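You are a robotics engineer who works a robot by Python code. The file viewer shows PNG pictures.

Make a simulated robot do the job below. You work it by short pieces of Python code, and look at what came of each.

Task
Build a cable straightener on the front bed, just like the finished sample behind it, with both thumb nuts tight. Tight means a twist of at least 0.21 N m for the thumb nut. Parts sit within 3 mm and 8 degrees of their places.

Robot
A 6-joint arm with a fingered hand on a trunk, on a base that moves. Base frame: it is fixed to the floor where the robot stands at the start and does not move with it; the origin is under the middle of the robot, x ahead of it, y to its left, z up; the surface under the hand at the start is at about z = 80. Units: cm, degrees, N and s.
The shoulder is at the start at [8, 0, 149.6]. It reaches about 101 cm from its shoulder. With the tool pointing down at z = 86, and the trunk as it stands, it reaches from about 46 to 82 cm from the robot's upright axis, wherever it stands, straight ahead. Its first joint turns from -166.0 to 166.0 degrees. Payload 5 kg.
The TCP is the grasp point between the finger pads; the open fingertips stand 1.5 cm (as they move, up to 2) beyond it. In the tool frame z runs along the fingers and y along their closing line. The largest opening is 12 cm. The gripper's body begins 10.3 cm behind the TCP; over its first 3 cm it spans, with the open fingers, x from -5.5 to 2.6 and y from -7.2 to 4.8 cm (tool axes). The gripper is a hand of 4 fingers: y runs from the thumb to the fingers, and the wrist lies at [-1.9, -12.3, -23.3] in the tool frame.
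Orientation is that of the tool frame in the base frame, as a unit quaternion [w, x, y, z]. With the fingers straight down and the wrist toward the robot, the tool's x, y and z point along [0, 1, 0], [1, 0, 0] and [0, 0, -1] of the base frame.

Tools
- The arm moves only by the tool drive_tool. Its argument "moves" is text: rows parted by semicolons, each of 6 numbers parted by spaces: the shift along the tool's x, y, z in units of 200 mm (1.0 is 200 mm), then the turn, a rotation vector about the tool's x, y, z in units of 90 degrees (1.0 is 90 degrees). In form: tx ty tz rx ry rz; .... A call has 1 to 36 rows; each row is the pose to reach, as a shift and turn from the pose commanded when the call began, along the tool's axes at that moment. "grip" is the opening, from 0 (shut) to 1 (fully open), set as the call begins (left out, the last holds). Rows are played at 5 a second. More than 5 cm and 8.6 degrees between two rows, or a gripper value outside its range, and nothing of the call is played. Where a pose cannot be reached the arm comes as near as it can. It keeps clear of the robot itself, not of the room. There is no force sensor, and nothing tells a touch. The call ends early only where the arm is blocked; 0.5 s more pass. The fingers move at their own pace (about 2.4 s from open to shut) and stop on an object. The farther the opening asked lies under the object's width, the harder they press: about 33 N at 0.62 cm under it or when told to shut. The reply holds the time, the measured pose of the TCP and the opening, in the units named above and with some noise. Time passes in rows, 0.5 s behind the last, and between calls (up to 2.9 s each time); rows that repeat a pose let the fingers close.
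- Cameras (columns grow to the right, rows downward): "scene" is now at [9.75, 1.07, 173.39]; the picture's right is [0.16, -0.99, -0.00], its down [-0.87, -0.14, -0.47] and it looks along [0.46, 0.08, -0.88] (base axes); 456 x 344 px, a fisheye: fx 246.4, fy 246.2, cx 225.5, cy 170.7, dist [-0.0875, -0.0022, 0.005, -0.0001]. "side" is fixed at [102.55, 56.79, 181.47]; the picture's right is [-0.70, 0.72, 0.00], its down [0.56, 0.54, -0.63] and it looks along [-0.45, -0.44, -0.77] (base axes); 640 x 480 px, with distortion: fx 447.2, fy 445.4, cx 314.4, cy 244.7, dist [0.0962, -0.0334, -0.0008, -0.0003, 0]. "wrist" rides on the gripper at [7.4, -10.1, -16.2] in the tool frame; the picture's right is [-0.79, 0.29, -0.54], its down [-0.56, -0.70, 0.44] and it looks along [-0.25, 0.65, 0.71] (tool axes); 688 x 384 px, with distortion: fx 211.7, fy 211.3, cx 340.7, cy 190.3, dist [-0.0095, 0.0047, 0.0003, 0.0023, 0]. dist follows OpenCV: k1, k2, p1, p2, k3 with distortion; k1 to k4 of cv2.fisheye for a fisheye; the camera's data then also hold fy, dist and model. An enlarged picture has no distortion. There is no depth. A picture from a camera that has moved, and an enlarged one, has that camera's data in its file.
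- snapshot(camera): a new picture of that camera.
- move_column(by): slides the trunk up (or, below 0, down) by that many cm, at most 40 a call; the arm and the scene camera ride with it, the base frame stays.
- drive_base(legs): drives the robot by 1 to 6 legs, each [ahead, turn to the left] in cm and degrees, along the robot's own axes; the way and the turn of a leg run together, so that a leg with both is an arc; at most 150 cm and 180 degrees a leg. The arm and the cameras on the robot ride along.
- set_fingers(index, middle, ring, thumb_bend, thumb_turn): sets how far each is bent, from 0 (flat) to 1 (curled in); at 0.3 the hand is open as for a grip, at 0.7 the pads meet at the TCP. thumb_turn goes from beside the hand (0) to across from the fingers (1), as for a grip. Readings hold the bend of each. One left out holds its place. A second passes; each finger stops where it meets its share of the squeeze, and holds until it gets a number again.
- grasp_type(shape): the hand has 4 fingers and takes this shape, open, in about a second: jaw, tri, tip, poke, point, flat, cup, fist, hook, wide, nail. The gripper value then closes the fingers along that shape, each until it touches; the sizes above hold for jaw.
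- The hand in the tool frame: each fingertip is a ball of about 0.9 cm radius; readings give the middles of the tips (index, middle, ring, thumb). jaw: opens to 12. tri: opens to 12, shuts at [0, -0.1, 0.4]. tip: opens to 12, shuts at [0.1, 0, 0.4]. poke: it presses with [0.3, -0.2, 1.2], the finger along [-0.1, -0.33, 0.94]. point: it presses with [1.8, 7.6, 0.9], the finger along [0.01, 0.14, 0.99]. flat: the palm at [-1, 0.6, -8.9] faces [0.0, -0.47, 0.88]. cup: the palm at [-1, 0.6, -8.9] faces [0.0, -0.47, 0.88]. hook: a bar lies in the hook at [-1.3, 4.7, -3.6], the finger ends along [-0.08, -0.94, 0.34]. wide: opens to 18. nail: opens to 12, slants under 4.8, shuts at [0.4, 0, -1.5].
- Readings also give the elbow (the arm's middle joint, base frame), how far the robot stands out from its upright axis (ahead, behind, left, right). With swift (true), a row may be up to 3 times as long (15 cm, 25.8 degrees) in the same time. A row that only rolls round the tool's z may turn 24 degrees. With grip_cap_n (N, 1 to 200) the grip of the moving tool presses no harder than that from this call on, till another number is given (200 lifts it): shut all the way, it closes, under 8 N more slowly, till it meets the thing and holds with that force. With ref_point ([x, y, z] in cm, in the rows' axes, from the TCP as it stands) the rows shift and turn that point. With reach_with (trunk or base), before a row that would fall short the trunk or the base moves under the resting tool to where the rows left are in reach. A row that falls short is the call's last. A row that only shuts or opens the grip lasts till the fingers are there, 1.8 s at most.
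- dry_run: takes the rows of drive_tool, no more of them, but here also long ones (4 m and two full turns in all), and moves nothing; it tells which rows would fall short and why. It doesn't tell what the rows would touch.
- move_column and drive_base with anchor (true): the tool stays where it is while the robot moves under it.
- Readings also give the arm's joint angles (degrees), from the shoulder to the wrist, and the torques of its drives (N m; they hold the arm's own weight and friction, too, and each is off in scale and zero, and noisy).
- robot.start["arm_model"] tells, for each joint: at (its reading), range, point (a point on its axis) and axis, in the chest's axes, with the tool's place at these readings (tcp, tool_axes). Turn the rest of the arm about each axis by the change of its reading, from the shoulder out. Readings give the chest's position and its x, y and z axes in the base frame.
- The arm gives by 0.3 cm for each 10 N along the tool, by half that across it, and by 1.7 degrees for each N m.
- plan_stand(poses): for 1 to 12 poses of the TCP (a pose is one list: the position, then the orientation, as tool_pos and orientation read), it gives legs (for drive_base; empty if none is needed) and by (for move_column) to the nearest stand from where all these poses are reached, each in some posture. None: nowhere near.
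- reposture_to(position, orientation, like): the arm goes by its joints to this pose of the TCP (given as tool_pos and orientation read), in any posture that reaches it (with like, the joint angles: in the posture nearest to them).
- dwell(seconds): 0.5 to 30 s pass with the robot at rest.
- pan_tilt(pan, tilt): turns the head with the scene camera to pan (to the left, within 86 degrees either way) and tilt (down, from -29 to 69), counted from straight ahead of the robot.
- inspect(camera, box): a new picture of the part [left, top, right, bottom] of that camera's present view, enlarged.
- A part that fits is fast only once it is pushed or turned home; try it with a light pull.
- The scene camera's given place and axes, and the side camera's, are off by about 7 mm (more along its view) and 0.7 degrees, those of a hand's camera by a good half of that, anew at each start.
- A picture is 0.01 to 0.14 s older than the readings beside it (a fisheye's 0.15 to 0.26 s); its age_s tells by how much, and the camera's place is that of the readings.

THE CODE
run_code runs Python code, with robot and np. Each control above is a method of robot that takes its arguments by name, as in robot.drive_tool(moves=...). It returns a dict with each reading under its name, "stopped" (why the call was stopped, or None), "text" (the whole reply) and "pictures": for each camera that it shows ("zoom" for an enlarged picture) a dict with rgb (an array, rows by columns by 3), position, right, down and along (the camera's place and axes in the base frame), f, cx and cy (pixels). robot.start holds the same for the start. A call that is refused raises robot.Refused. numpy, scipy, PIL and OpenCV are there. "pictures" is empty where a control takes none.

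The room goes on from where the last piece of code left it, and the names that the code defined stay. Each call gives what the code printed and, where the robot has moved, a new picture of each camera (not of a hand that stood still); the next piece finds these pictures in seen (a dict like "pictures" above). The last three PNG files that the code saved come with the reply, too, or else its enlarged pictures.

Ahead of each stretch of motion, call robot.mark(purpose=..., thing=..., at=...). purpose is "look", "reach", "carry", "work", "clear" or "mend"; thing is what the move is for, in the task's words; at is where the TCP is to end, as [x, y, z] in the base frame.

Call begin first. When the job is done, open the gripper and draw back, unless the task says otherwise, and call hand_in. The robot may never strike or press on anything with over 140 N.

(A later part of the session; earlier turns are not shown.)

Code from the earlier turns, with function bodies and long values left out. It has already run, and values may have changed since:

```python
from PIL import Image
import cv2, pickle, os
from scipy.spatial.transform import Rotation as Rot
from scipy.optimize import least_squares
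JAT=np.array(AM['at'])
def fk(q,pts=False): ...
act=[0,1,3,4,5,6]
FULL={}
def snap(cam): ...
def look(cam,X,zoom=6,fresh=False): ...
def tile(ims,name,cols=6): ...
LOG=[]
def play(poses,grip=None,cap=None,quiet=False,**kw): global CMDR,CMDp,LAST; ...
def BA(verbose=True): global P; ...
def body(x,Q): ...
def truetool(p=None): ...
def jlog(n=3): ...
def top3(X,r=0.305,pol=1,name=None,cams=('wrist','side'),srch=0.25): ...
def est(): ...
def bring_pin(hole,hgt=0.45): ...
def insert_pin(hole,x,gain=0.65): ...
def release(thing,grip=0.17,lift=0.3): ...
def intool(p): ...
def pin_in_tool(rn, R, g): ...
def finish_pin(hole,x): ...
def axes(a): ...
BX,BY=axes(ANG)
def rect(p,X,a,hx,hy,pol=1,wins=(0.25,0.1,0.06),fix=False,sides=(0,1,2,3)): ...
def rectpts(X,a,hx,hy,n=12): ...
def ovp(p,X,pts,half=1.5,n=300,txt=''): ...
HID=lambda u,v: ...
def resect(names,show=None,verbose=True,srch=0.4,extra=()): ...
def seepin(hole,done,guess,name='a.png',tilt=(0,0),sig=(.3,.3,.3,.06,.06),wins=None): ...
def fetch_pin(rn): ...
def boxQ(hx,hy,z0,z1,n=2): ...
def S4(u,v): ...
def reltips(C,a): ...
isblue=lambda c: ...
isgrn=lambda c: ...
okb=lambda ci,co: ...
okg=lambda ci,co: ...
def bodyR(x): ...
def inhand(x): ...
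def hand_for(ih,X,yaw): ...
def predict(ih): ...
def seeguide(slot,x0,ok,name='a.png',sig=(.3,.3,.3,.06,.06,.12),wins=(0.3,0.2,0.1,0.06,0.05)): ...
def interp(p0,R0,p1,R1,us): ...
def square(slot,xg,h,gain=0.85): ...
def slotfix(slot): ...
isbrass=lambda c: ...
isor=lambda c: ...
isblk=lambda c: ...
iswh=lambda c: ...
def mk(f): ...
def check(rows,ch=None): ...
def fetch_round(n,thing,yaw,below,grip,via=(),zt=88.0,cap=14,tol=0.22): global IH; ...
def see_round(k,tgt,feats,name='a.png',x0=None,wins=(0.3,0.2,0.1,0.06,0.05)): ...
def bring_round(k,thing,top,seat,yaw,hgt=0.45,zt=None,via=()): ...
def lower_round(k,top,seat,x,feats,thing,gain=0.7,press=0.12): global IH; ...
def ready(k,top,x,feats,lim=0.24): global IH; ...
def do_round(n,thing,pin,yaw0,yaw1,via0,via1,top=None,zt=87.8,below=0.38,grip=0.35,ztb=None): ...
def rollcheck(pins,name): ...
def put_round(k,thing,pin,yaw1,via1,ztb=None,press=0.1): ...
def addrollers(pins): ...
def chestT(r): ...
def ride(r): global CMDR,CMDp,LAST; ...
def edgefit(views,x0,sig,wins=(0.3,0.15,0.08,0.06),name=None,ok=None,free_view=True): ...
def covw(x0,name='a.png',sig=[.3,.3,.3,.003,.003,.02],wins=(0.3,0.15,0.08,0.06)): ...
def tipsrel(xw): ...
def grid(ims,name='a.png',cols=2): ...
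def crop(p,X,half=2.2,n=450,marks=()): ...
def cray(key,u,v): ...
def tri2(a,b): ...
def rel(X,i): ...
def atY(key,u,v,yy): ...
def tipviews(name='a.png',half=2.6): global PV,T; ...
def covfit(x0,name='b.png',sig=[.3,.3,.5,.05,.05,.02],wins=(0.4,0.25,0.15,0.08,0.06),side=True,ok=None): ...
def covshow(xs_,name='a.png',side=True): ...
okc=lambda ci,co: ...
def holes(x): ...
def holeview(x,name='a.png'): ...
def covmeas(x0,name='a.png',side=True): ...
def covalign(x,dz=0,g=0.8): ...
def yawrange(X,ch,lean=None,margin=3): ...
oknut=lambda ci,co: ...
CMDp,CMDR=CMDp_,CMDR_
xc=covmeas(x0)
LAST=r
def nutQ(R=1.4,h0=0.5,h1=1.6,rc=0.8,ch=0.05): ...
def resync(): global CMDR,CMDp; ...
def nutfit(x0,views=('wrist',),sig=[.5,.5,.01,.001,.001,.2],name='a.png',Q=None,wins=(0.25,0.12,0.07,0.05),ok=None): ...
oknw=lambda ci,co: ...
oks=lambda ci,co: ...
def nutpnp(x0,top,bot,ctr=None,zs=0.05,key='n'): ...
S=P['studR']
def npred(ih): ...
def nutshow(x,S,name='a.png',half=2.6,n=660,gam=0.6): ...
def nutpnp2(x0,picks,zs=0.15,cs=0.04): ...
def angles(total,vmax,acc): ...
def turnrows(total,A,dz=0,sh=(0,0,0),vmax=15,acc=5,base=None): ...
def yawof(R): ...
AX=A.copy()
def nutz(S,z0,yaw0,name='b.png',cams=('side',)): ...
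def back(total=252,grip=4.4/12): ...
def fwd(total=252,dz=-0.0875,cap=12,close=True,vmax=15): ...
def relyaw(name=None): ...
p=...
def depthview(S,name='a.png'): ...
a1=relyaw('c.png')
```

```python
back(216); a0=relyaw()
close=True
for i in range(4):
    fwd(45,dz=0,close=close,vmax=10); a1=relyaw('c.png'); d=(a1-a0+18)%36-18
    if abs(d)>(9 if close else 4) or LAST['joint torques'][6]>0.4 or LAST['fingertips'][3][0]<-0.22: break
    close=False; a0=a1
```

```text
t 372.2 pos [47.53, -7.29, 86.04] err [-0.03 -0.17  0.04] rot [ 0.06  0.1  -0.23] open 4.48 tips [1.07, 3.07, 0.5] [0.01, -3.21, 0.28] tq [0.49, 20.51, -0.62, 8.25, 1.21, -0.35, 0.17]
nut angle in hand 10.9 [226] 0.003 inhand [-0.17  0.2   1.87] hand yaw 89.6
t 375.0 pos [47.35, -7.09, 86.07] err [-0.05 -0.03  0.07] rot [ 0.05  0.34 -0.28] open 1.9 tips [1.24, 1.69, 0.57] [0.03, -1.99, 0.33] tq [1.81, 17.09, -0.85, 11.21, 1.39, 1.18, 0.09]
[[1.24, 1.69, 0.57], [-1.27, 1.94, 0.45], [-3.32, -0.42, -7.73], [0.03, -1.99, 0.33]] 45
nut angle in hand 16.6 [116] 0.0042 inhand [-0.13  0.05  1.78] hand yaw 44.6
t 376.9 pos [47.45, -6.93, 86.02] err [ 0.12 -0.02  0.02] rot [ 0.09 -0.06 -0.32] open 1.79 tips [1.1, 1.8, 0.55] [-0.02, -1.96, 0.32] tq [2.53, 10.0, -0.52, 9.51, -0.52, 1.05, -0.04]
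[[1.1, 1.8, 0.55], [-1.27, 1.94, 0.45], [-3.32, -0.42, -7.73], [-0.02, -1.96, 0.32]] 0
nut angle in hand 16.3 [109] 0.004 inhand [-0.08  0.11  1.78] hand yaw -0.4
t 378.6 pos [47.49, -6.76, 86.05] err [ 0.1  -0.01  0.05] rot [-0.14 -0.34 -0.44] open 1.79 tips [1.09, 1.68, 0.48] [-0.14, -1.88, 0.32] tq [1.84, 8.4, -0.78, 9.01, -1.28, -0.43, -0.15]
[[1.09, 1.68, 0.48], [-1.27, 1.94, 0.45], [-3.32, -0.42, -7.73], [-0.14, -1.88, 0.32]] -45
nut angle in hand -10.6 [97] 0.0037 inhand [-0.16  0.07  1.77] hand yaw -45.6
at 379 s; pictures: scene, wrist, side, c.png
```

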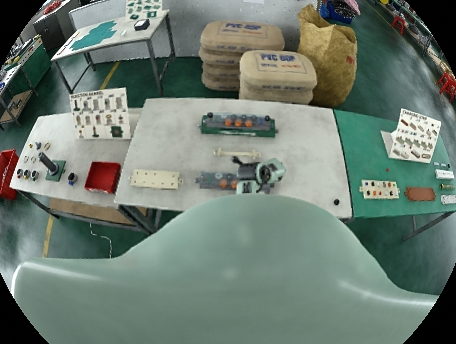

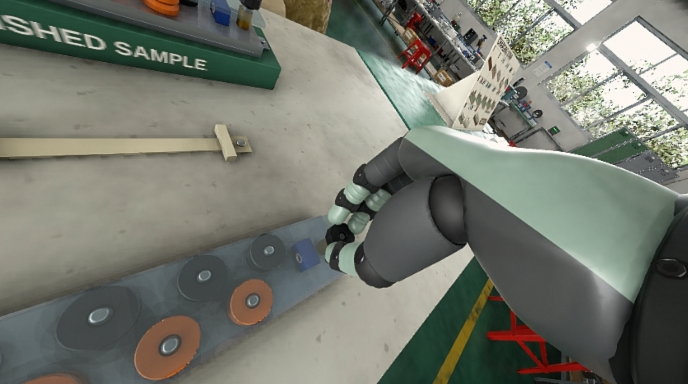

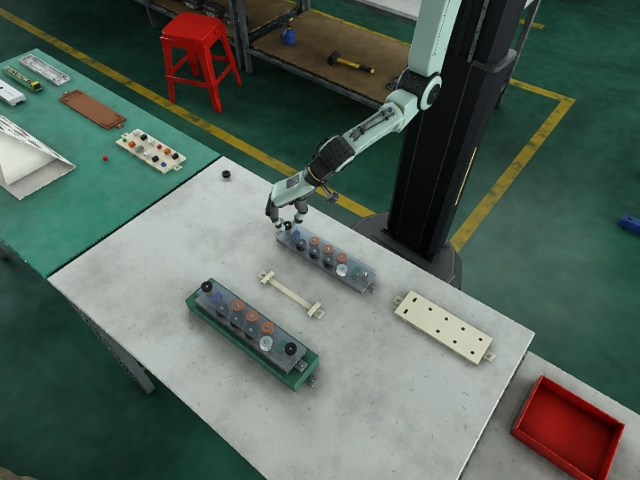

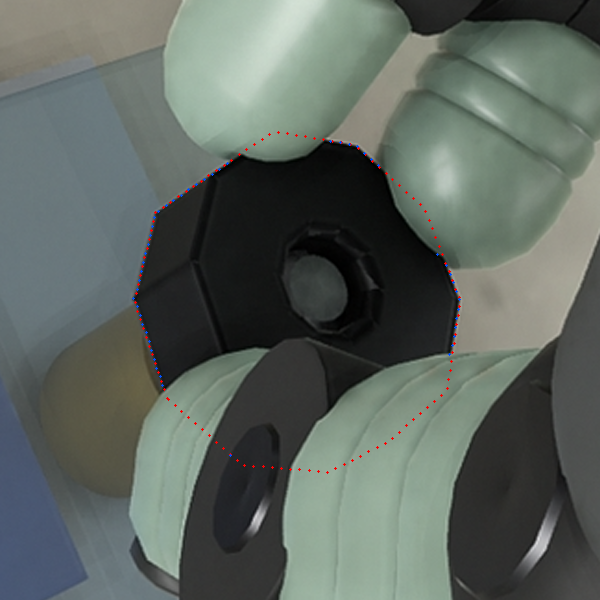

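```python
import glob,os
fs=sorted(glob.glob('*_zoom.png'),key=lambda s:int(s.split('_')[0])); print(fs[-6:])
ims=[]
for f_ in fs[-4:]:
    m=np.array(Image.open(f_).convert('RGB')); print(m.shape)
    c=m[191-120:191+120,344-120:344+120]; c=cv2.resize(c,(660,660),interpolation=cv2.INTER_CUBIC); ims.append((255*np.clip(c/140.,0,1)**0.55).astype(np.uint8))
tile(ims,'a.png',2)
p,Rc,pt,ax=fk(np.array(LAST['joint angles']),True)
for i in act: print(i+1,'axis in tool',np.round(Rc.T@ax[i],2),'world',np.round(ax[i],2),'lever to nut (cm)',np.round(Rc.T@np.cross(ax[i],p+Rc@np.array([0,0.1,0.7])-pt[i]),1))
```

```text
[]
Traceback (most recent call last):
  File "code145", line 7, in <module>
    tile(ims,'a.png',2)
    ~~~~^^^^^^^^^^^^^^^
  File "code14", line 38, in tile
    h,w=ims[0].shape[:2]; rows=(len(ims)+cols-1)//cols; o=np.zeros((rows*h,min(cols,len(ims))*w,3),np.uint8)
        ~~~^^^
IndexError: list index out of range
at 379 s; pictures: none, as the robot has not moved
```

```python
p,Rc,pt,ax=fk(np.array(LAST['joint angles']),True)
for i in act: print(i+1,'axis in tool',np.round(Rc.T@ax[i],2),'world',np.round(ax[i],2),'lever to nut (cm)',np.round(Rc.T@np.cross(ax[i],p+Rc@np.array([0,0.1,0.7])-pt[i]),1))
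for c_,R_,r_ in LOG[-24:]:
    print(r_['time_s'],round(yawof(R_)),r_['opening'],np.round(r_['joint angles'])[4:],r_['joint torques'],np.round(np.array(r_['tool_pos'])-c_,2))
def nutpic(name='c.png',n=800):
    t_,R_=truetool(); X=t_+R_@np.array([0.0,0.1,0.9]); p=look('wrist',X,6); im,M=crop(p,X,3.0,n); im=(255*(im/255.)**0.55).astype(np.uint8); NP.append((LAST['time_s'],im,p,M)); Image.fromarray(im).save(name); return im
NP=[]; nutpic()
```

```text
1 axis in tool [-0.02 -0.04  1.  ] world [ 0. -0. -1.] lever to nut (cm) [-38.8  29.6   0.3]
2 axis in tool [-0.68  0.73  0.01] world [ 0.01 -1.    0.  ] lever to nut (cm) [ 49.2  47.1 -45.4]
4 axis in tool [-0.68  0.73  0.01] world [ 0.01 -1.    0.  ] lever to nut (cm) [ 19.5  19.1 -43.9]
5 axis in tool [ 0.73  0.68 -0.01] world [1.   0.01 0.06] lever to nut (cm) [ 16.6 -17.5   7.7]
6 axis in tool [-0.61  0.64 -0.48] world [-0.02 -0.87  0.49] lever to nut (cm) [21.2 13.6 -8.7]
7 axis in tool [-0.   0.6  0.8] world [ 0.45 -0.44 -0.77] lever to nut (cm) [ 4.5  1.5 -1.2]
291.5 -7 4.22 [ 27. -56. -49.] [0.89, 16.37, -1.15, 10.82, 1.06, 0.97, 0.12] [-0.36 -0.06 -0.11]
293.0 -7 1.9 [ 27. -56. -49.] [0.41, 17.09, -1.5, 10.18, 0.99, 0.94, 0.1] [-0.36 -0.05 -0.08]
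297.4 126 1.73 [  23. -110. -139.] [1.02, 22.61, -1.22, 7.69, 0.8, -1.0, 0.21] [-0.    0.01 -0.01]
299.0 126 1.73 [  23. -106. -141.] [1.44, 23.7, -0.85, 7.67, 0.91, -1.15, 0.16] [ 0.02 -0.12 -0.06]
299.9 126 1.76 [  23. -106. -141.] [1.0, 23.34, -1.23, 8.32, 0.86, -0.77, 0.04] [ 0.11  0.01 -0.04]
303.3 0 1.76 [ 12. -57. -17.] [-0.68, 9.19, -1.44, 10.47, 1.13, 0.99, 0.33] [ 0.19 -0.15  0.06]
306.0 -126 1.77 [ -30. -109.  129.] [0.6, 22.04, -0.7, 8.81, -1.05, -0.45, 0.09] [ 0.01 -0.08 -0.08]
311.4 126 4.49 [  23. -105. -141.] [0.58, 24.28, -0.45, 6.78, 0.78, -1.11, 0.16] [-0.08  0.04 -0.06]
317.5 -126 1.79 [ -31. -109.  128.] [0.14, 18.54, -0.29, 7.63, -0.09, -0.15, 0.13] [-0.13 -0.27 -0.02]
322.9 126 4.47 [  23. -105. -141.] [-0.05, 23.01, -0.85, 6.6, 0.8, -0.87, 0.09] [-0.07 -0.05 -0.03]
329.1 -126 1.83 [ -31. -109.  129.] [-1.59, 19.46, -0.31, 8.64, -0.01, -0.89, -0.07] [-0.12 -0.21 -0.04]
334.7 126 4.56 [  23. -104. -141.] [0.65, 24.32, -1.19, 7.04, 0.99, -0.96, 0.16] [-0.05 -0.03  0.11]
341.0 -126 1.91 [ -31. -109.  129.] [0.07, 20.14, -0.67, 7.74, -0.2, -0.11, 0.09] [-0.2  -0.16 -0.04]
346.4 126 4.55 [  23. -104. -141.] [1.1, 24.02, -0.77, 7.45, 0.76, -0.92, 0.14] [ 0.03 -0.07  0.01]
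350.8 -18 1.8 [ -7. -55.  13.] [-0.76, 9.57, -1.18, 11.06, 0.33, 1.31, 0.14] [ 0.08 -0.23 -0.01]
353.2 -126 1.86 [ -31. -108.  129.] [-0.32, 20.12, -0.97, 9.42, -0.51, -0.51, 0.05] [ 0.03 -0.16 -0.09]
358.7 126 4.5 [  23. -104. -142.] [0.62, 23.92, -1.04, 7.25, 0.78, -0.88, 0.25] [-0.17  0.01 -0.04]
363.1 -18 1.79 [ -6. -55.  12.] [-0.85, 7.74, -1.56, 10.42, 0.53, 0.7, 0.18] [ 0.18 -0.11  0.03]
365.2 -72 1.87 [-38. -84.  81.] [-1.26, 14.16, -1.03, 9.72, -0.06, 0.35, -0.03] [ 0.07 -0.24  0.02]
367.2 -126 1.83 [ -30. -108.  129.] [-0.78, 19.52, -0.75, 8.45, 0.27, -0.69, -0.06] [ 0.01 -0.33 -0.1 ]
372.2 90 4.48 [  36.  -99. -110.] [0.49, 20.51, -0.62, 8.25, 1.21, -0.35, 0.17] [-0.03 -0.17  0.04]
375.0 45 1.9 [ 37. -79. -72.] [1.81, 17.09, -0.85, 11.21, 1.39, 1.18, 0.09] [-0.05 -0.03  0.07]
376.9 0 1.79 [ 12. -56. -18.] [2.53, 10.0, -0.52, 9.51, -0.52, 1.05, -0.04] [ 0.12 -0.02  0.02]
378.6 -45 1.79 [-29. -66.  53.] [1.84, 8.4, -0.78, 9.01, -1.28, -0.43, -0.15] [ 0.1  -0.01  0.05]
at 379 s; pictures: c.png
```

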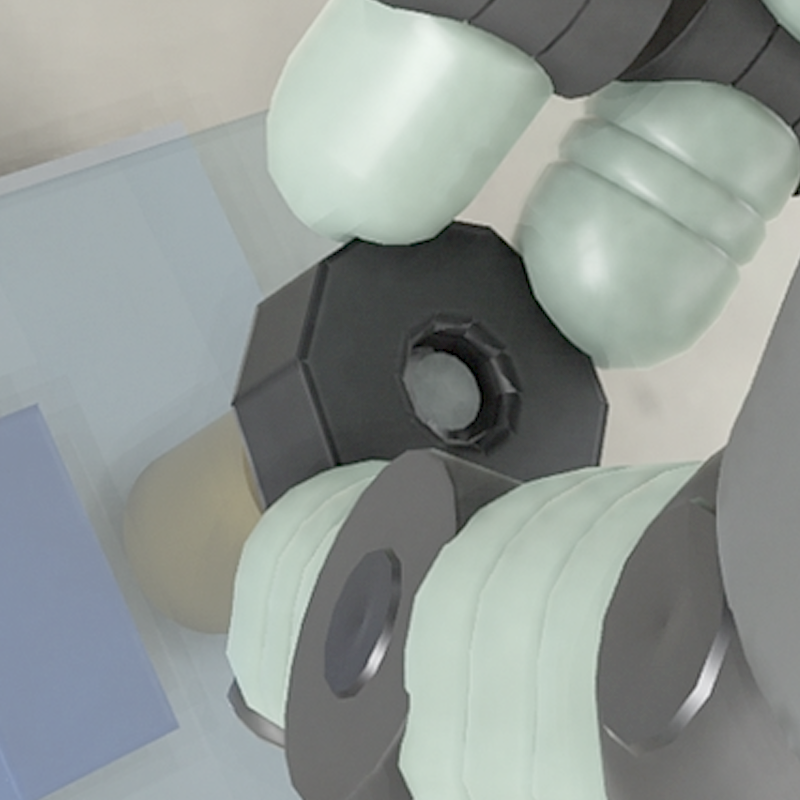

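```python
print(len(LOG))
def frames(q):
    p,Rc,pt,ax=fk(np.array(q,float),True)
    p0,R0,pt0,ax0=fk(np.array(JAT,float),True)
    Rs=[];R=np.eye(3)
    for i in range(7):
        R=R@Rot.from_rotvec(np.array(ax0[i])*np.radians(q[i]-JAT[i])).as_matrix(); Rs.append(R)
    return p,Rc,pt,ax,Rs
def greg(q):
    p,Rc,pt,ax,Rs=frames(q); g=np.array([0,0,9.81]); A=np.zeros((7,12))
    # first moments of the bodies behind joints 2,4,5/6,7 (masses folded in)
    for k,j in enumerate((1,3,5,6)):
        for i in act:
            if i<=j: A[i,3*k:3*k+3]=np.array([ax[i]@np.cross(Rs[j][:,m],g) for m in range(3)])
    j=4; B=np.zeros((7,3))
    for i in act:
        if i<=j: B[i]=np.array([ax[i]@np.cross(Rs[j][:,m],g) for m in range(3)])
    return np.hstack([A,B])
free=[(r_['joint angles'],r_['joint torques']) for c_,R_,r_ in LOG if (r_['time_s']<298 or r_['opening']>4) and r_['tool_pos'][2]-c_[2]<0.5]
G=np.array([greg(q) for q,t in free]); Tq=np.array([t for q,t in free]); print(G.shape)
sg=np.array([.5,.7,1,.45,.13,.15,.07])
def gres(v): return np.concatenate([(((G@v[:15])*(1+v[15:22])+v[22:29]-Tq)/sg)[:,act].ravel(),v[15:22]/0.08,v[:15]/10,v[22:29]/2])
sG=least_squares(gres,np.zeros(29),loss='soft_l1'); vG=sG.x
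E=(G@vG[:15])*(1+vG[15:22])+vG[22:29]-Tq; print('scale',np.round(vG[15:22],2),'zero',np.round(vG[22:29],2),'sd',np.round(1.48*np.median(np.abs(E),0),2))
sgT=np.maximum(1.48*np.median(np.abs(E),0),0.05)
def wrench(rs,base=None):
    rs=rs if isinstance(rs,list) else [rs]; q=np.mean([r_['joint angles'] for r_ in rs],0); t=np.mean([r_['joint torques'] for r_ in rs],0)
    d=(t-((greg(q)@vG[:15])*(1+vG[15:22])+vG[22:29] if base is None else np.mean([r_['joint torques'] for r_ in base],0)))/(1+vG[15:22])
    p,Rc,pt,ax,Rs=frames(q); X=p+Rc@np.array([0,0.1,0.6])
    J=np.array([np.concatenate([Rc.T@np.cross(ax[i],X-pt[i])/100,Rc.T@ax[i]]) for i in act]); s_=sgT[act]*np.sqrt(1/len(rs)+(0.3 if base is None else 1/len(base)))
    Pr=np.diag(1/np.array([10,10,10,.06,.06,1.])**2); H=(J/s_[:,None]).T@(J/s_[:,None])+Pr; w=np.linalg.solve(H,(J/s_[:,None]).T@(d[act]/s_))
    return w,np.sqrt(np.linalg.inv(H)[5,5])
for c_,R_,r_ in LOG[-22:]:
    w,s_=wrench(r_); print(r_['time_s'],round(yawof(R_)),r_['opening'],'F',np.round(w[:3],1),'twist',round(w[5],2),'+-',round(s_,2))
```

```text
183
(160, 7, 15)
scale [ 0.   -0.09  0.    0.05 -0.01  0.02 -0.01] zero [ 0.88 -0.34  0.    1.33  0.32  0.14  0.06] sd [0.5  0.66 1.35 0.58 0.1  0.12 0.06]
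297.4 126 1.73 F [ 0.5  0.3 -0.3] twist 0.07 +- 0.09
299.0 126 1.73 F [ 0.4  0.3 -1. ] twist 0.04 +- 0.09
299.9 126 1.76 F [-0.5 -0.3  0.4] twist -0.05 +- 0.09
303.3 0 1.76 F [ 3.  -1.4 -0.4] twist 0.12 +- 0.09
306.0 -126 1.77 F [ 0.2 -1.3 -2.3] twist -0.04 +- 0.09
311.4 126 4.49 F [ 0.4  0.2 -0.8] twist 0.0 +- 0.09
317.5 -126 1.79 F [-0.7 -2.2  4.1] twist 0.16 +- 0.09
322.9 126 4.47 F [-0.2  0.7  1.6] twist -0.04 +- 0.09
329.1 -126 1.83 F [-3.7 -3.  -1. ] twist -0.0 +- 0.09
334.7 126 4.56 F [-0.4  0.3 -0.6] twist 0.06 +- 0.09
341.0 -126 1.91 F [-0.5 -2.7  2.4] twist 0.09 +- 0.09
346.4 126 4.55 F [ 0.1 -0.4 -0.4] twist 0.02 +- 0.09
350.8 -18 1.8 F [ 1.4 -2.4 -1.9] twist -0.04 +- 0.09
353.2 -126 1.86 F [-1.2 -2.2 -0.7] twist 0.01 +- 0.09
358.7 126 4.5 F [ 0.1 -0.1  0. ] twist 0.14 +- 0.09
363.1 -18 1.79 F [ 1.7 -5.1 -1.9] twist 0.05 +- 0.09
365.2 -72 1.87 F [-0.3 -5.8 -2. ] twist -0.06 +- 0.09
367.2 -126 1.83 F [-3.3 -3.5  0.7] twist 0.06 +- 0.09
372.2 90 4.48 F [ 0.  -0.3  0.1] twist 0.05 +- 0.09
375.0 45 1.9 F [-2.4 -0.5 -2.5] twist 0.07 +- 0.09
376.9 0 1.79 F [-3.6 -2.2  1.1] twist 0.05 +- 0.09
378.6 -45 1.79 F [-5.5 -3.3 -1.7] twist 0.02 +- 0.09
at 379 s; pictures: none, as the robot has not moved
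```

```python
a0=-10.6
for i in range(3):
    fwd(27,dz=0,close=False,vmax=9); a1=relyaw(); d=(a1-a0+6)%36-6; w,s_=wrench(LAST); print('lag',round(d,1),'F',np.round(w[:3],1),'twist',round(w[5],2)); nutpic(); a0=a1
    if d>6 or w[5]>0.25: break
```

```text
t 379.8 pos [47.64, -6.73, 86.06] err [ 0.17 -0.03  0.06] rot [-0.32 -0.33 -0.05] open 1.74 tips [1.15, 1.53, 0.49] [-0.08, -1.81, 0.3] tq [0.14, 9.85, -0.72, 8.64, -0.78, -0.72, -0.07]
[[1.15, 1.53, 0.49], [-1.09, 1.97, 0.51], [-3.32, -0.42, -7.73], [-0.08, -1.81, 0.3]] -72
nut angle in hand -4.4 [94] 0.004 inhand [-0.19  0.1   1.91] hand yaw -72.2
lag 6.2 F [-4.5 -3.1 -0.4] twist 0.05
at 380 s; pictures: scene, wrist, side, c.png
```

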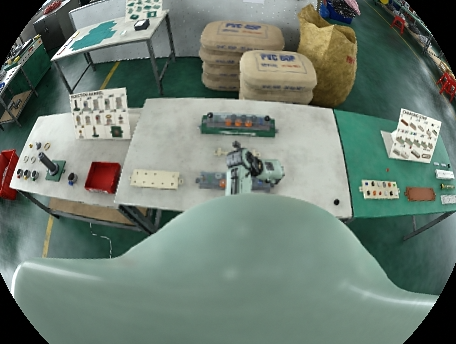

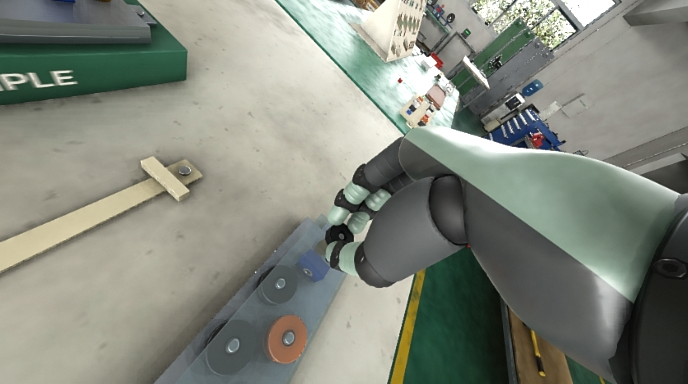

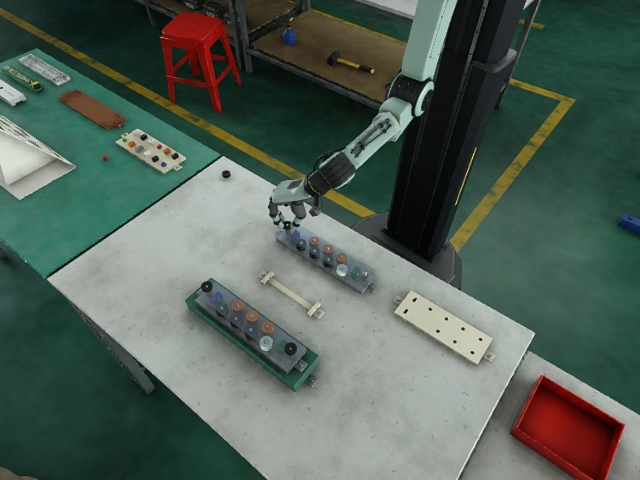

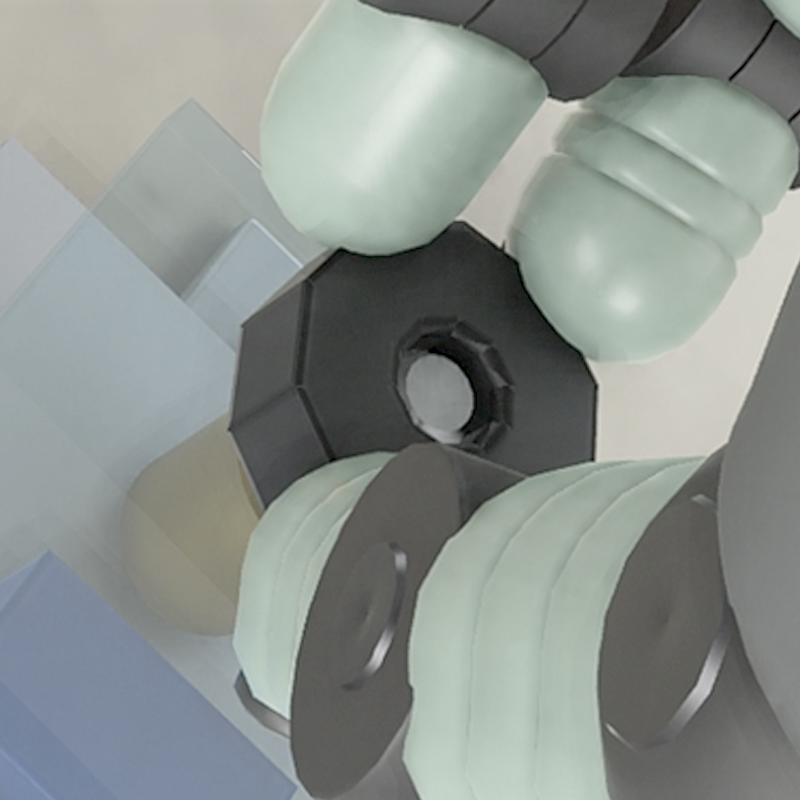

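```python
rows=turnrows(-27,AX,vmax=9,acc=4); play(rows,grip=0,cap=20); print(LAST['fingertips'])
a1=relyaw(); d=(a1-a0+6)%36-6; w,s_=wrench(LAST); print('lag',round(d,1),'F',np.round(w[:3],1),'twist',round(w[5],2)); nutpic(); a0=a1
```

```text
t 381.2 pos [47.73, -6.88, 86.41] err [ 0.16 -0.2   0.41] rot [-0.48 -0.44 -0.17] open 1.49 tips [1.06, 0.98, 0.29] [-0.23, -1.02, 0.06] tq [-0.8, 10.18, -0.1, 4.69, 1.0, -1.19, -0.22]
[[1.06, 0.98, 0.29], [-1.24, 1.85, 0.48], [-3.3, -0.63, -7.58], [-0.23, -1.02, 0.06]]
nut angle in hand 13.3 [102] 0.0046 inhand [-0.09 -0.32  1.76] hand yaw -99.1
lag 17.7 F [-5.8 -3.6  8.4] twist 0.09
at 381 s; pictures: scene, wrist, side, c.png
```

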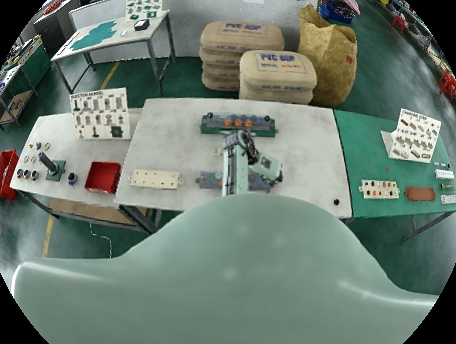

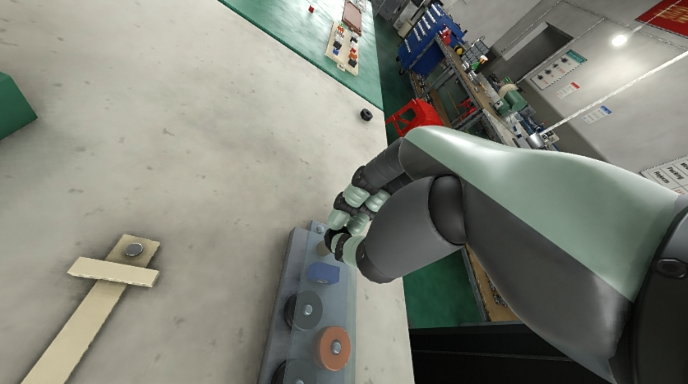

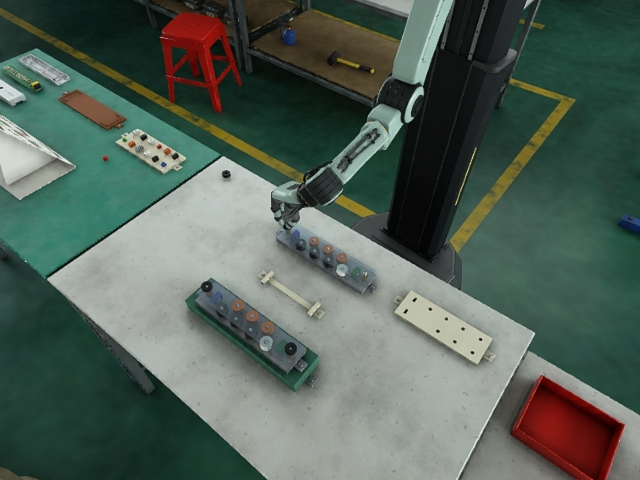

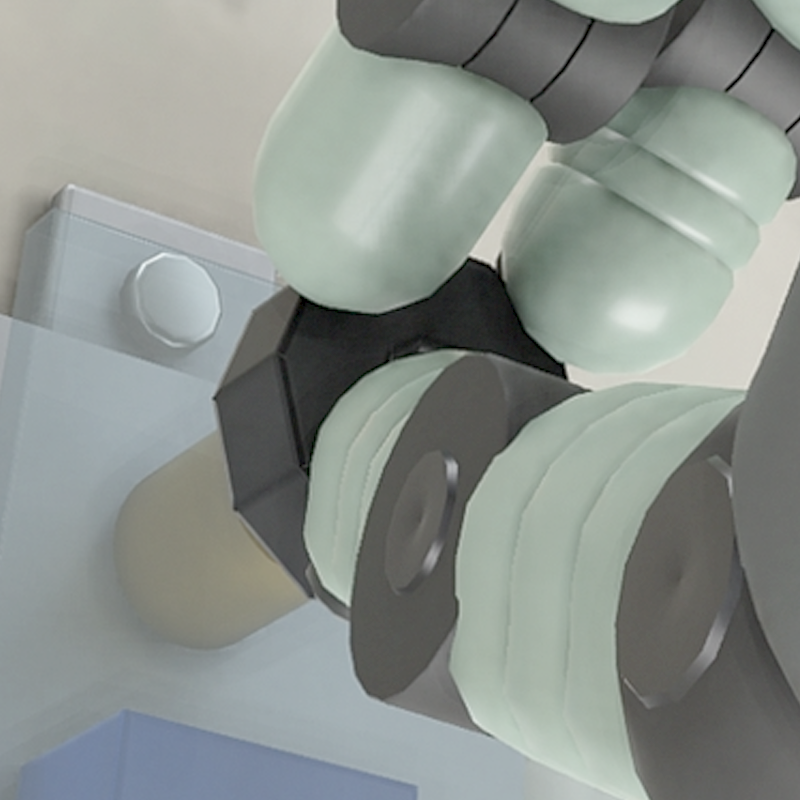

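```python
robot.mark(purpose='work',thing='thumb nut',at=[47.55,-7.1,85.75])
rows=[(CMDp,CMDR)]+turnrows(129,AX,vmax=18,acc=6)
n=len(rows); rows=[(p+np.array([0,0,-0.24*np.clip((i-(n-5))/4,0,1)]),R) for i,(p,R) in enumerate(rows)]
play(rows+[rows[-1]],grip=4.2/12); print(LAST['fingertips'],round(yawof(CMDR)))
w,s_=wrench(LAST); print('F',np.round(w[:3],1),'twist',round(w[5],2))
ob=resect(['studL','bearL','bearR','restL','restR','rearR','pearR'])
a0=relyaw('c.png'); t_,R_=truetool(); T=t_+np.array(LAST['fingertips'])@R_.T; print(np.round(T-S+[0,0,S[2]],2),np.round(t_-CMDp,2))
x2=nutz(S,-1.25,(a0+yawof(R_)-126+18)%36-18,name='b.png'); depthview(S)
```

```text
t 385.0 pos [47.32, -7.17, 85.68] err [-0.05 -0.15 -0.08] rot [-0.16  0.13 -0.16] open 4.33 tips [1.13, 3.05, 0.5] [0.01, -3.05, 0.21] tq [0.77, 13.32, -1.23, 9.82, 1.26, 1.03, 0.16]
[[1.13, 3.05, 0.5], [-1.13, 3.04, 0.49], [-3.28, -0.8, -6.52], [0.01, -3.05, 0.21]] 30
F [-0.4  0.9  0.8] twist 0.06
resect ['bearL'] [-0.112  0.068 -0.035 -0.008 -0.025 -0.023] rms 0.28
nut angle in hand -6.6 [226] 0.0049 inhand [-0.25  0.27  1.74] hand yaw 29.8
[[ 1.78  2.46 85.3 ]
 [ 2.89  0.5  85.27]
 [ 0.54 -3.48 92.14]
 [-2.96 -1.55 85.41]] [-0.02 -0.1  -0.06]
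nut z -1.265 +- 0.028 yaw 8.5 [80] 0.0115
at 385 s; pictures: scene, wrist, side, c.png, b.png, a.png
```

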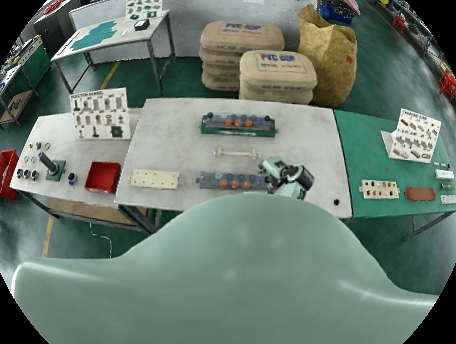

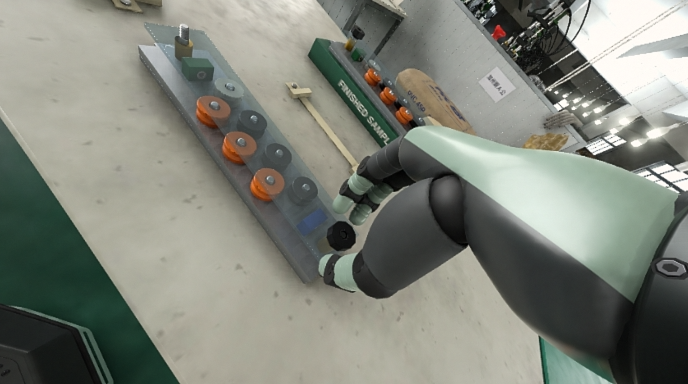

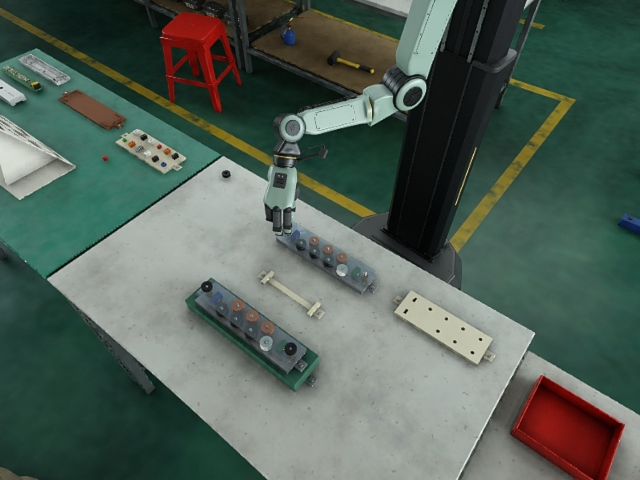

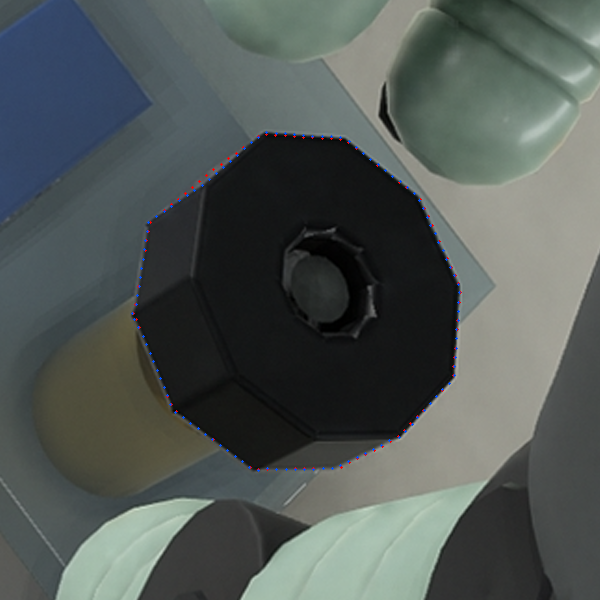

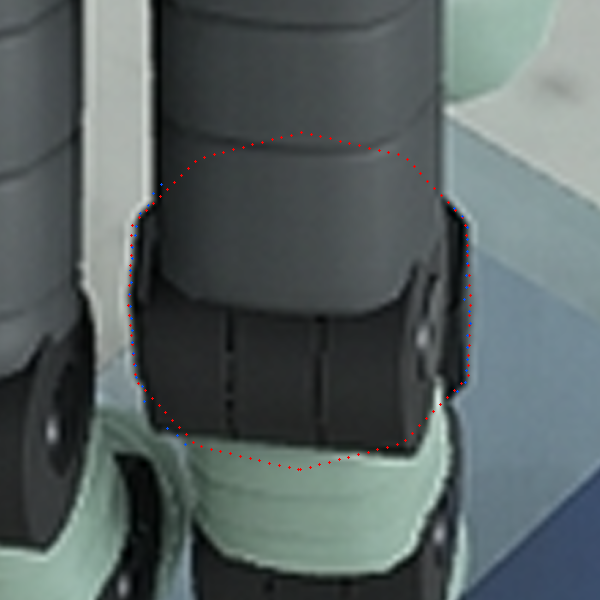

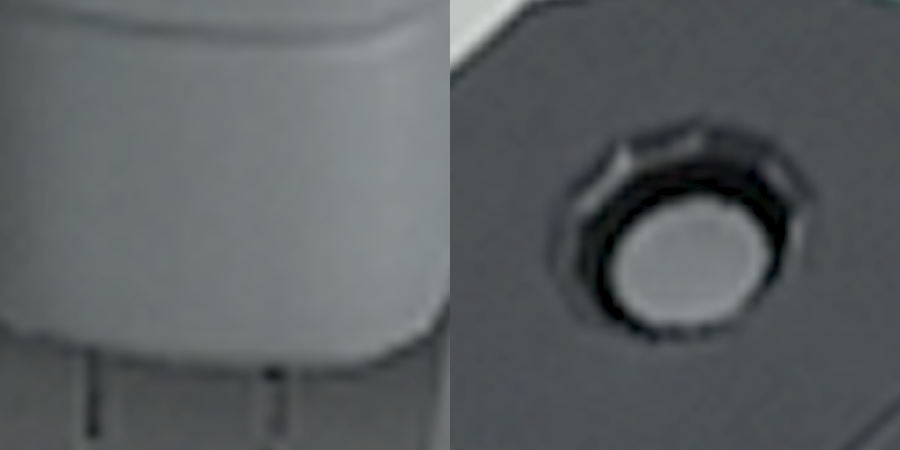

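```python
sh=CMDR@np.array([-0.14,0.13,0]); sh[2]=0
piv=CMDp+CMDR@np.array([0,1.8,0.5]); Rl=Rot.from_rotvec(CMDR[:,0]*np.radians(-1.3)).as_matrix()
pn=piv+Rl@(CMDp-piv)+sh; Rn=Rl@CMDR
print('thumb dz',((pn+Rn@np.array([0,-1.9,.3]))-(CMDp+CMDR@np.array([0,-1.9,.3])))[2])
play([(pn,Rn)],quiet=True)
play([(pn,Rn)],grip=0,cap=24)
def state(name='c.png'):
    a=relyaw(); t_,R_=truetool(); w,s_=wrench(LAST); T=t_+np.array(LAST['fingertips'])@R_.T
    print('  nut angle',round((a+yawof(R_)-126+18)%36-18,1),'F',np.round(w[:3],1),'twist',round(w[5],2),'tips',np.array(LAST['fingertips'])[[0,1,3]].tolist(),'z',np.round(T[[0,1,3],2],2)); nutpic(name)
state('b.png')
AX=CMDp+CMDR@np.array([0,0.1,0.8])
if LAST['opening']>1.55:
    play(turnrows(-25,AX,vmax=7,acc=3)); state()
```

```text
thumb dz -0.08405299695068891
t 390.6 pos [47.45, -7.07, 85.58] err [-0.09  0.01 -0.14] rot [-0.4   0.36 -0.15] open 1.84 tips [1.02, 1.7, 0.41] [0.04, -2.64, 0.4] tq [1.47, 12.64, -0.51, 9.3, 0.96, 0.79, 0.02]
nut angle in hand -5.8 [128] 0.0032 inhand [-0.03  0.13  1.59] hand yaw 29.6
  nut angle 5.8 F [-0.6 -0.7  1.1] twist -0.06 tips [[1.02, 1.7, 0.41], [-1.2, 1.52, 0.49], [0.04, -2.64, 0.4]] z [85.21 85.08 85.01]
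t 395.7 pos [47.62, -7.02, 85.64] err [ 0.1   0.   -0.08] rot [-0.22  0.37 -0.21] open 1.54 tips [1.29, 1.33, 0.53] [-0.62, -2.11, 0.21] tq [1.02, 10.33, -0.51, 12.0, 0.49, 1.6, 0.16]
nut angle in hand 11.6 [129] 0.0032 inhand [-0.05 -0.09  1.57] hand yaw 4.7
  nut angle -1.7 F [-0.9 -1.  -2.1] twist 0.09 tips [[1.29, 1.33, 0.53], [-0.97, 1.73, 0.53], [-0.62, -2.11, 0.21]] z [85.22 85.21 85.34]
at 396 s; pictures: scene, wrist, side, b.png, c.png
```

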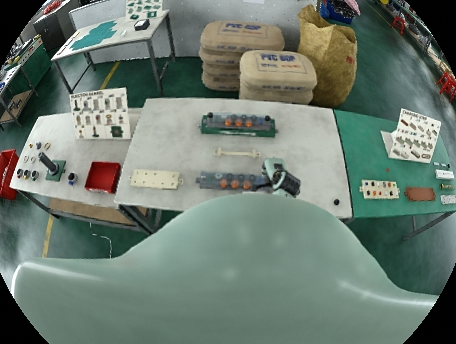

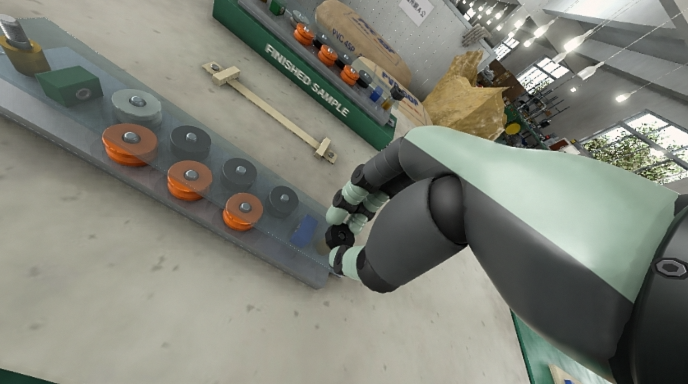

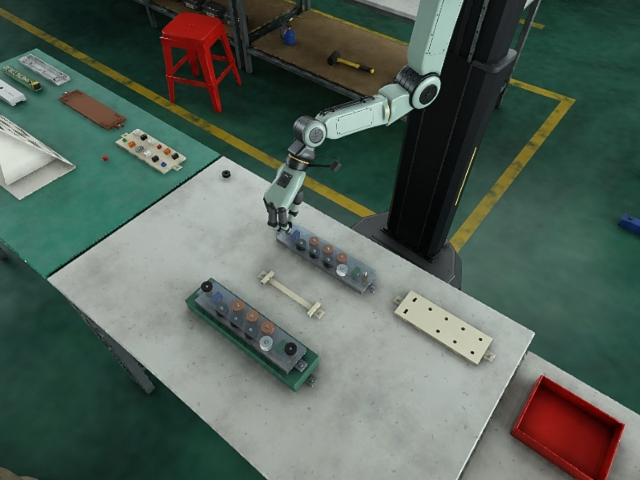

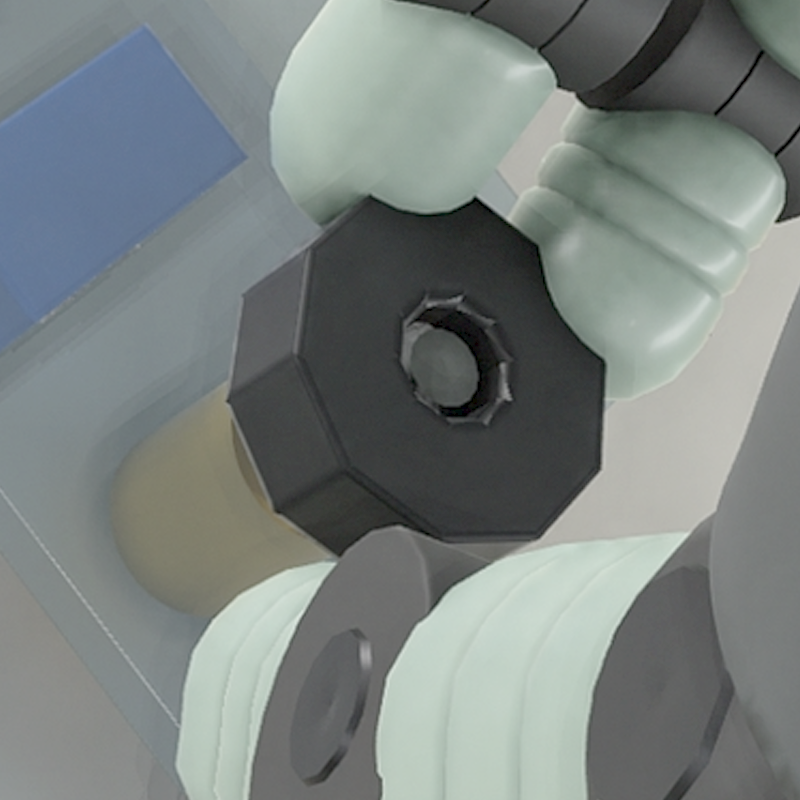

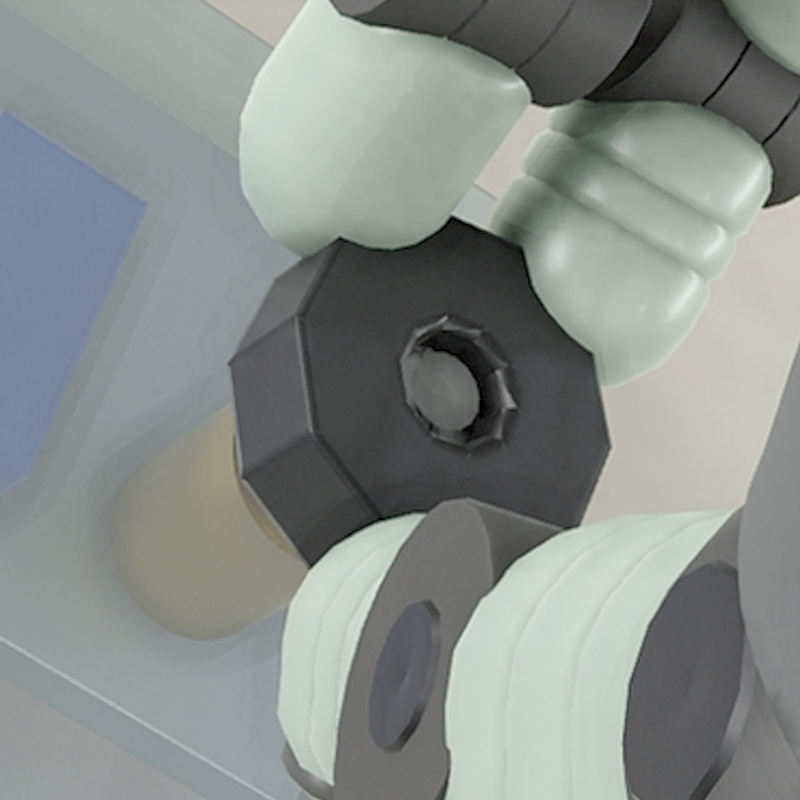

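```python
t_,R_=truetool(); T=t_+np.array(LAST['fingertips'])@R_.T; print(np.round((T-S)@np.array([BX,BY,[0,0,1]]).T,2))
cq=body(xc,np.array([[a,-14.8,0.5] for a in np.linspace(-2.8,2.8,15)]+[[s*2.8,b,0.5] for s in(-1,1) for b in np.linspace(-14.8,-10,12)]))
snap('side'); ims=[]
for cam in ('side','wrist'):
    p=look(cam,S-[0.8,0,0.3],6 if cam=='side' else 5); im,M=crop(p,S-[0.8,0,0.3],3.8,700,[cq]); ims.append((255*(im/255.)**0.7).astype(np.uint8))
tile(ims,'a.png'); print(LAST['text'])
```

```text
[[ 1.41  1.41 -0.07]
 [ 1.78 -0.86 -0.09]
 [-0.88 -3.3   7.96]
 [-2.07 -0.46  0.05]]
time_s: 395.7
tool_pos: [47.62, -7.02, 85.64]
orientation: [0.011, 0.677, 0.736, 0.023]
opening: 1.54
shape: tri
bend: [0.67, 0.64, 1.0, 0.61, 1.0]
fingertips: [[1.29, 1.33, 0.53], [-0.97, 1.73, 0.53], [-3.32, -0.49, -7.68], [-0.62, -2.11, 0.21]]
joint angles: [17.1, -1.9, 0.0, 94.4, 17.2, -56.1, -26.0]
joint torques: [1.02, 10.33, -0.51, 12.0, 0.49, 1.6, 0.16]
elbow: [1.66, -0.68, 110.84]
joints allow a turn about the tool's z of: [180.0, -150.0]
trunk travel left (down, up): [-79.5, 4.5]
robot x, y, heading: [-8.91, -0.24, 0.4]
stands out: [62.7, 29.6, 33.8, 33.8]
chest position: [-8.64, -0.22, 151.62]
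chest axes: [[1.0, 0.0095, -0.0004], [-0.0095, 1.0, -0.0001], [0.0004, 0.0001, 1.0]]
head pan, tilt: [9.2, 61.9]
at 396 s; pictures: a.png
```

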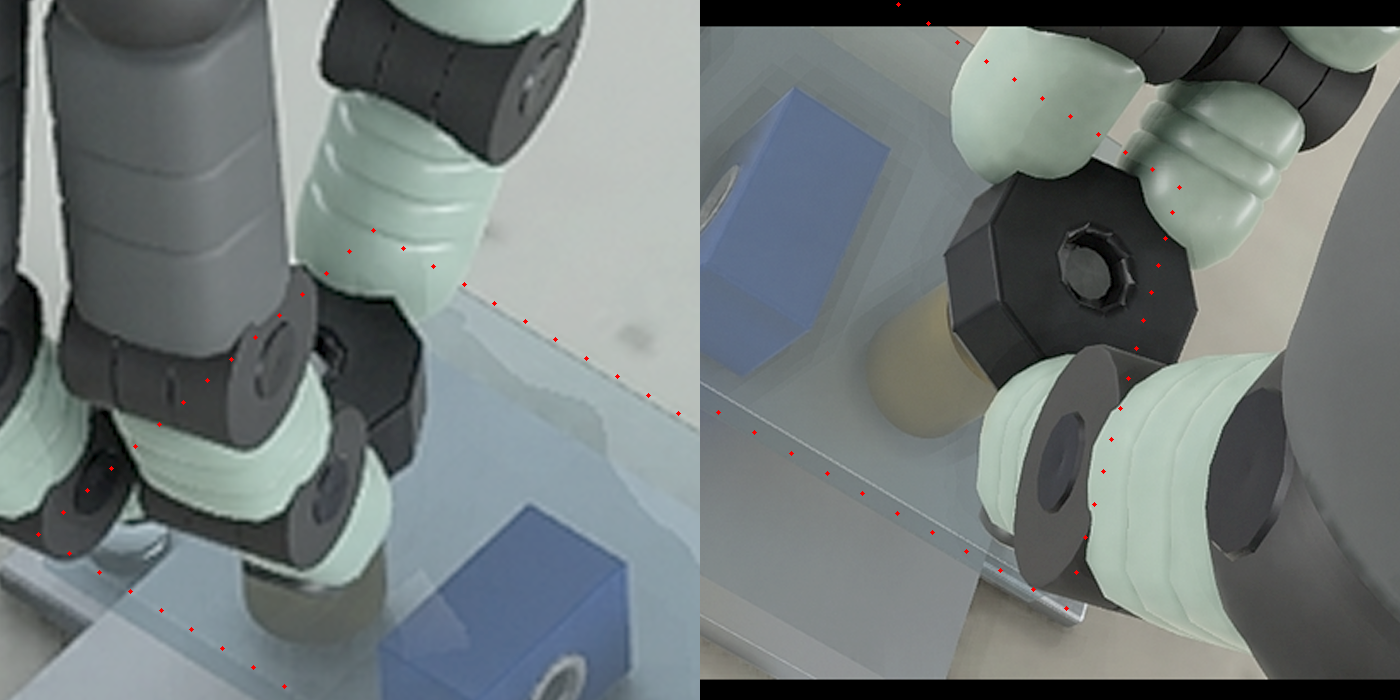

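```python
play(turnrows(-20,AX,vmax=7,acc=3)); state()
def hold(n=4):
    global LAST
    rs=[LAST]
    for i in range(n): LAST=robot.dwell(seconds=0.5); rs.append(LAST)
    FULL.clear(); print(np.array([r_['joint torques'] for r_ in rs])); w,s_=wrench(rs); print('F',np.round(w[:3],1),'twist',round(w[5],3),'+-',round(s_,3)); return rs
rs1=hold(3); state()
```

```text
t 397.2 pos [47.51, -6.91, 85.69] err [-0.    0.06 -0.03] rot [ 0.12  0.12 -0.1 ] open 1.36 tips [1.25, 1.21, 0.36] [-0.7, -1.95, 0.23] tq [1.9, 11.25, -0.67, 11.17, -0.71, 1.73, 0.14]
nut angle in hand -6.1 [106] 0.0029 inhand [-0.17  0.01  1.5 ] hand yaw -15.3
  nut angle -3.4 F [-2.9  0.9 -0.9] twist 0.15 tips [[1.25, 1.21, 0.36], [-1.29, 1.6, 0.49], [-0.7, -1.95, 0.23]] z [85.41 85.25 85.33]
[[ 1.9  11.25 -0.67 11.17 -0.71  1.73  0.14]
 [ 3.   10.8  -0.81 11.26 -0.82  1.51  0.14]
 [ 2.55 10.23 -0.93 10.88 -0.72  1.62  0.06]
 [ 3.16 11.03 -1.02 10.96 -0.79  1.51  0.1 ]]
F [-3.5  0.2 -1.2] twist 0.162 +- 0.066
nut angle in hand -8.0 [96] 0.0034 inhand [-0.2  -0.05  1.48] hand yaw -15.3
  nut angle -5.3 F [-3.8 -0.  -1.3] twist 0.17 tips [[1.24, 1.18, 0.49], [-1.29, 1.6, 0.49], [-0.47, -1.9, 0.24]] z [85.29 85.26 85.34]
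at 399 s; pictures: scene, wrist, side, c.png
```

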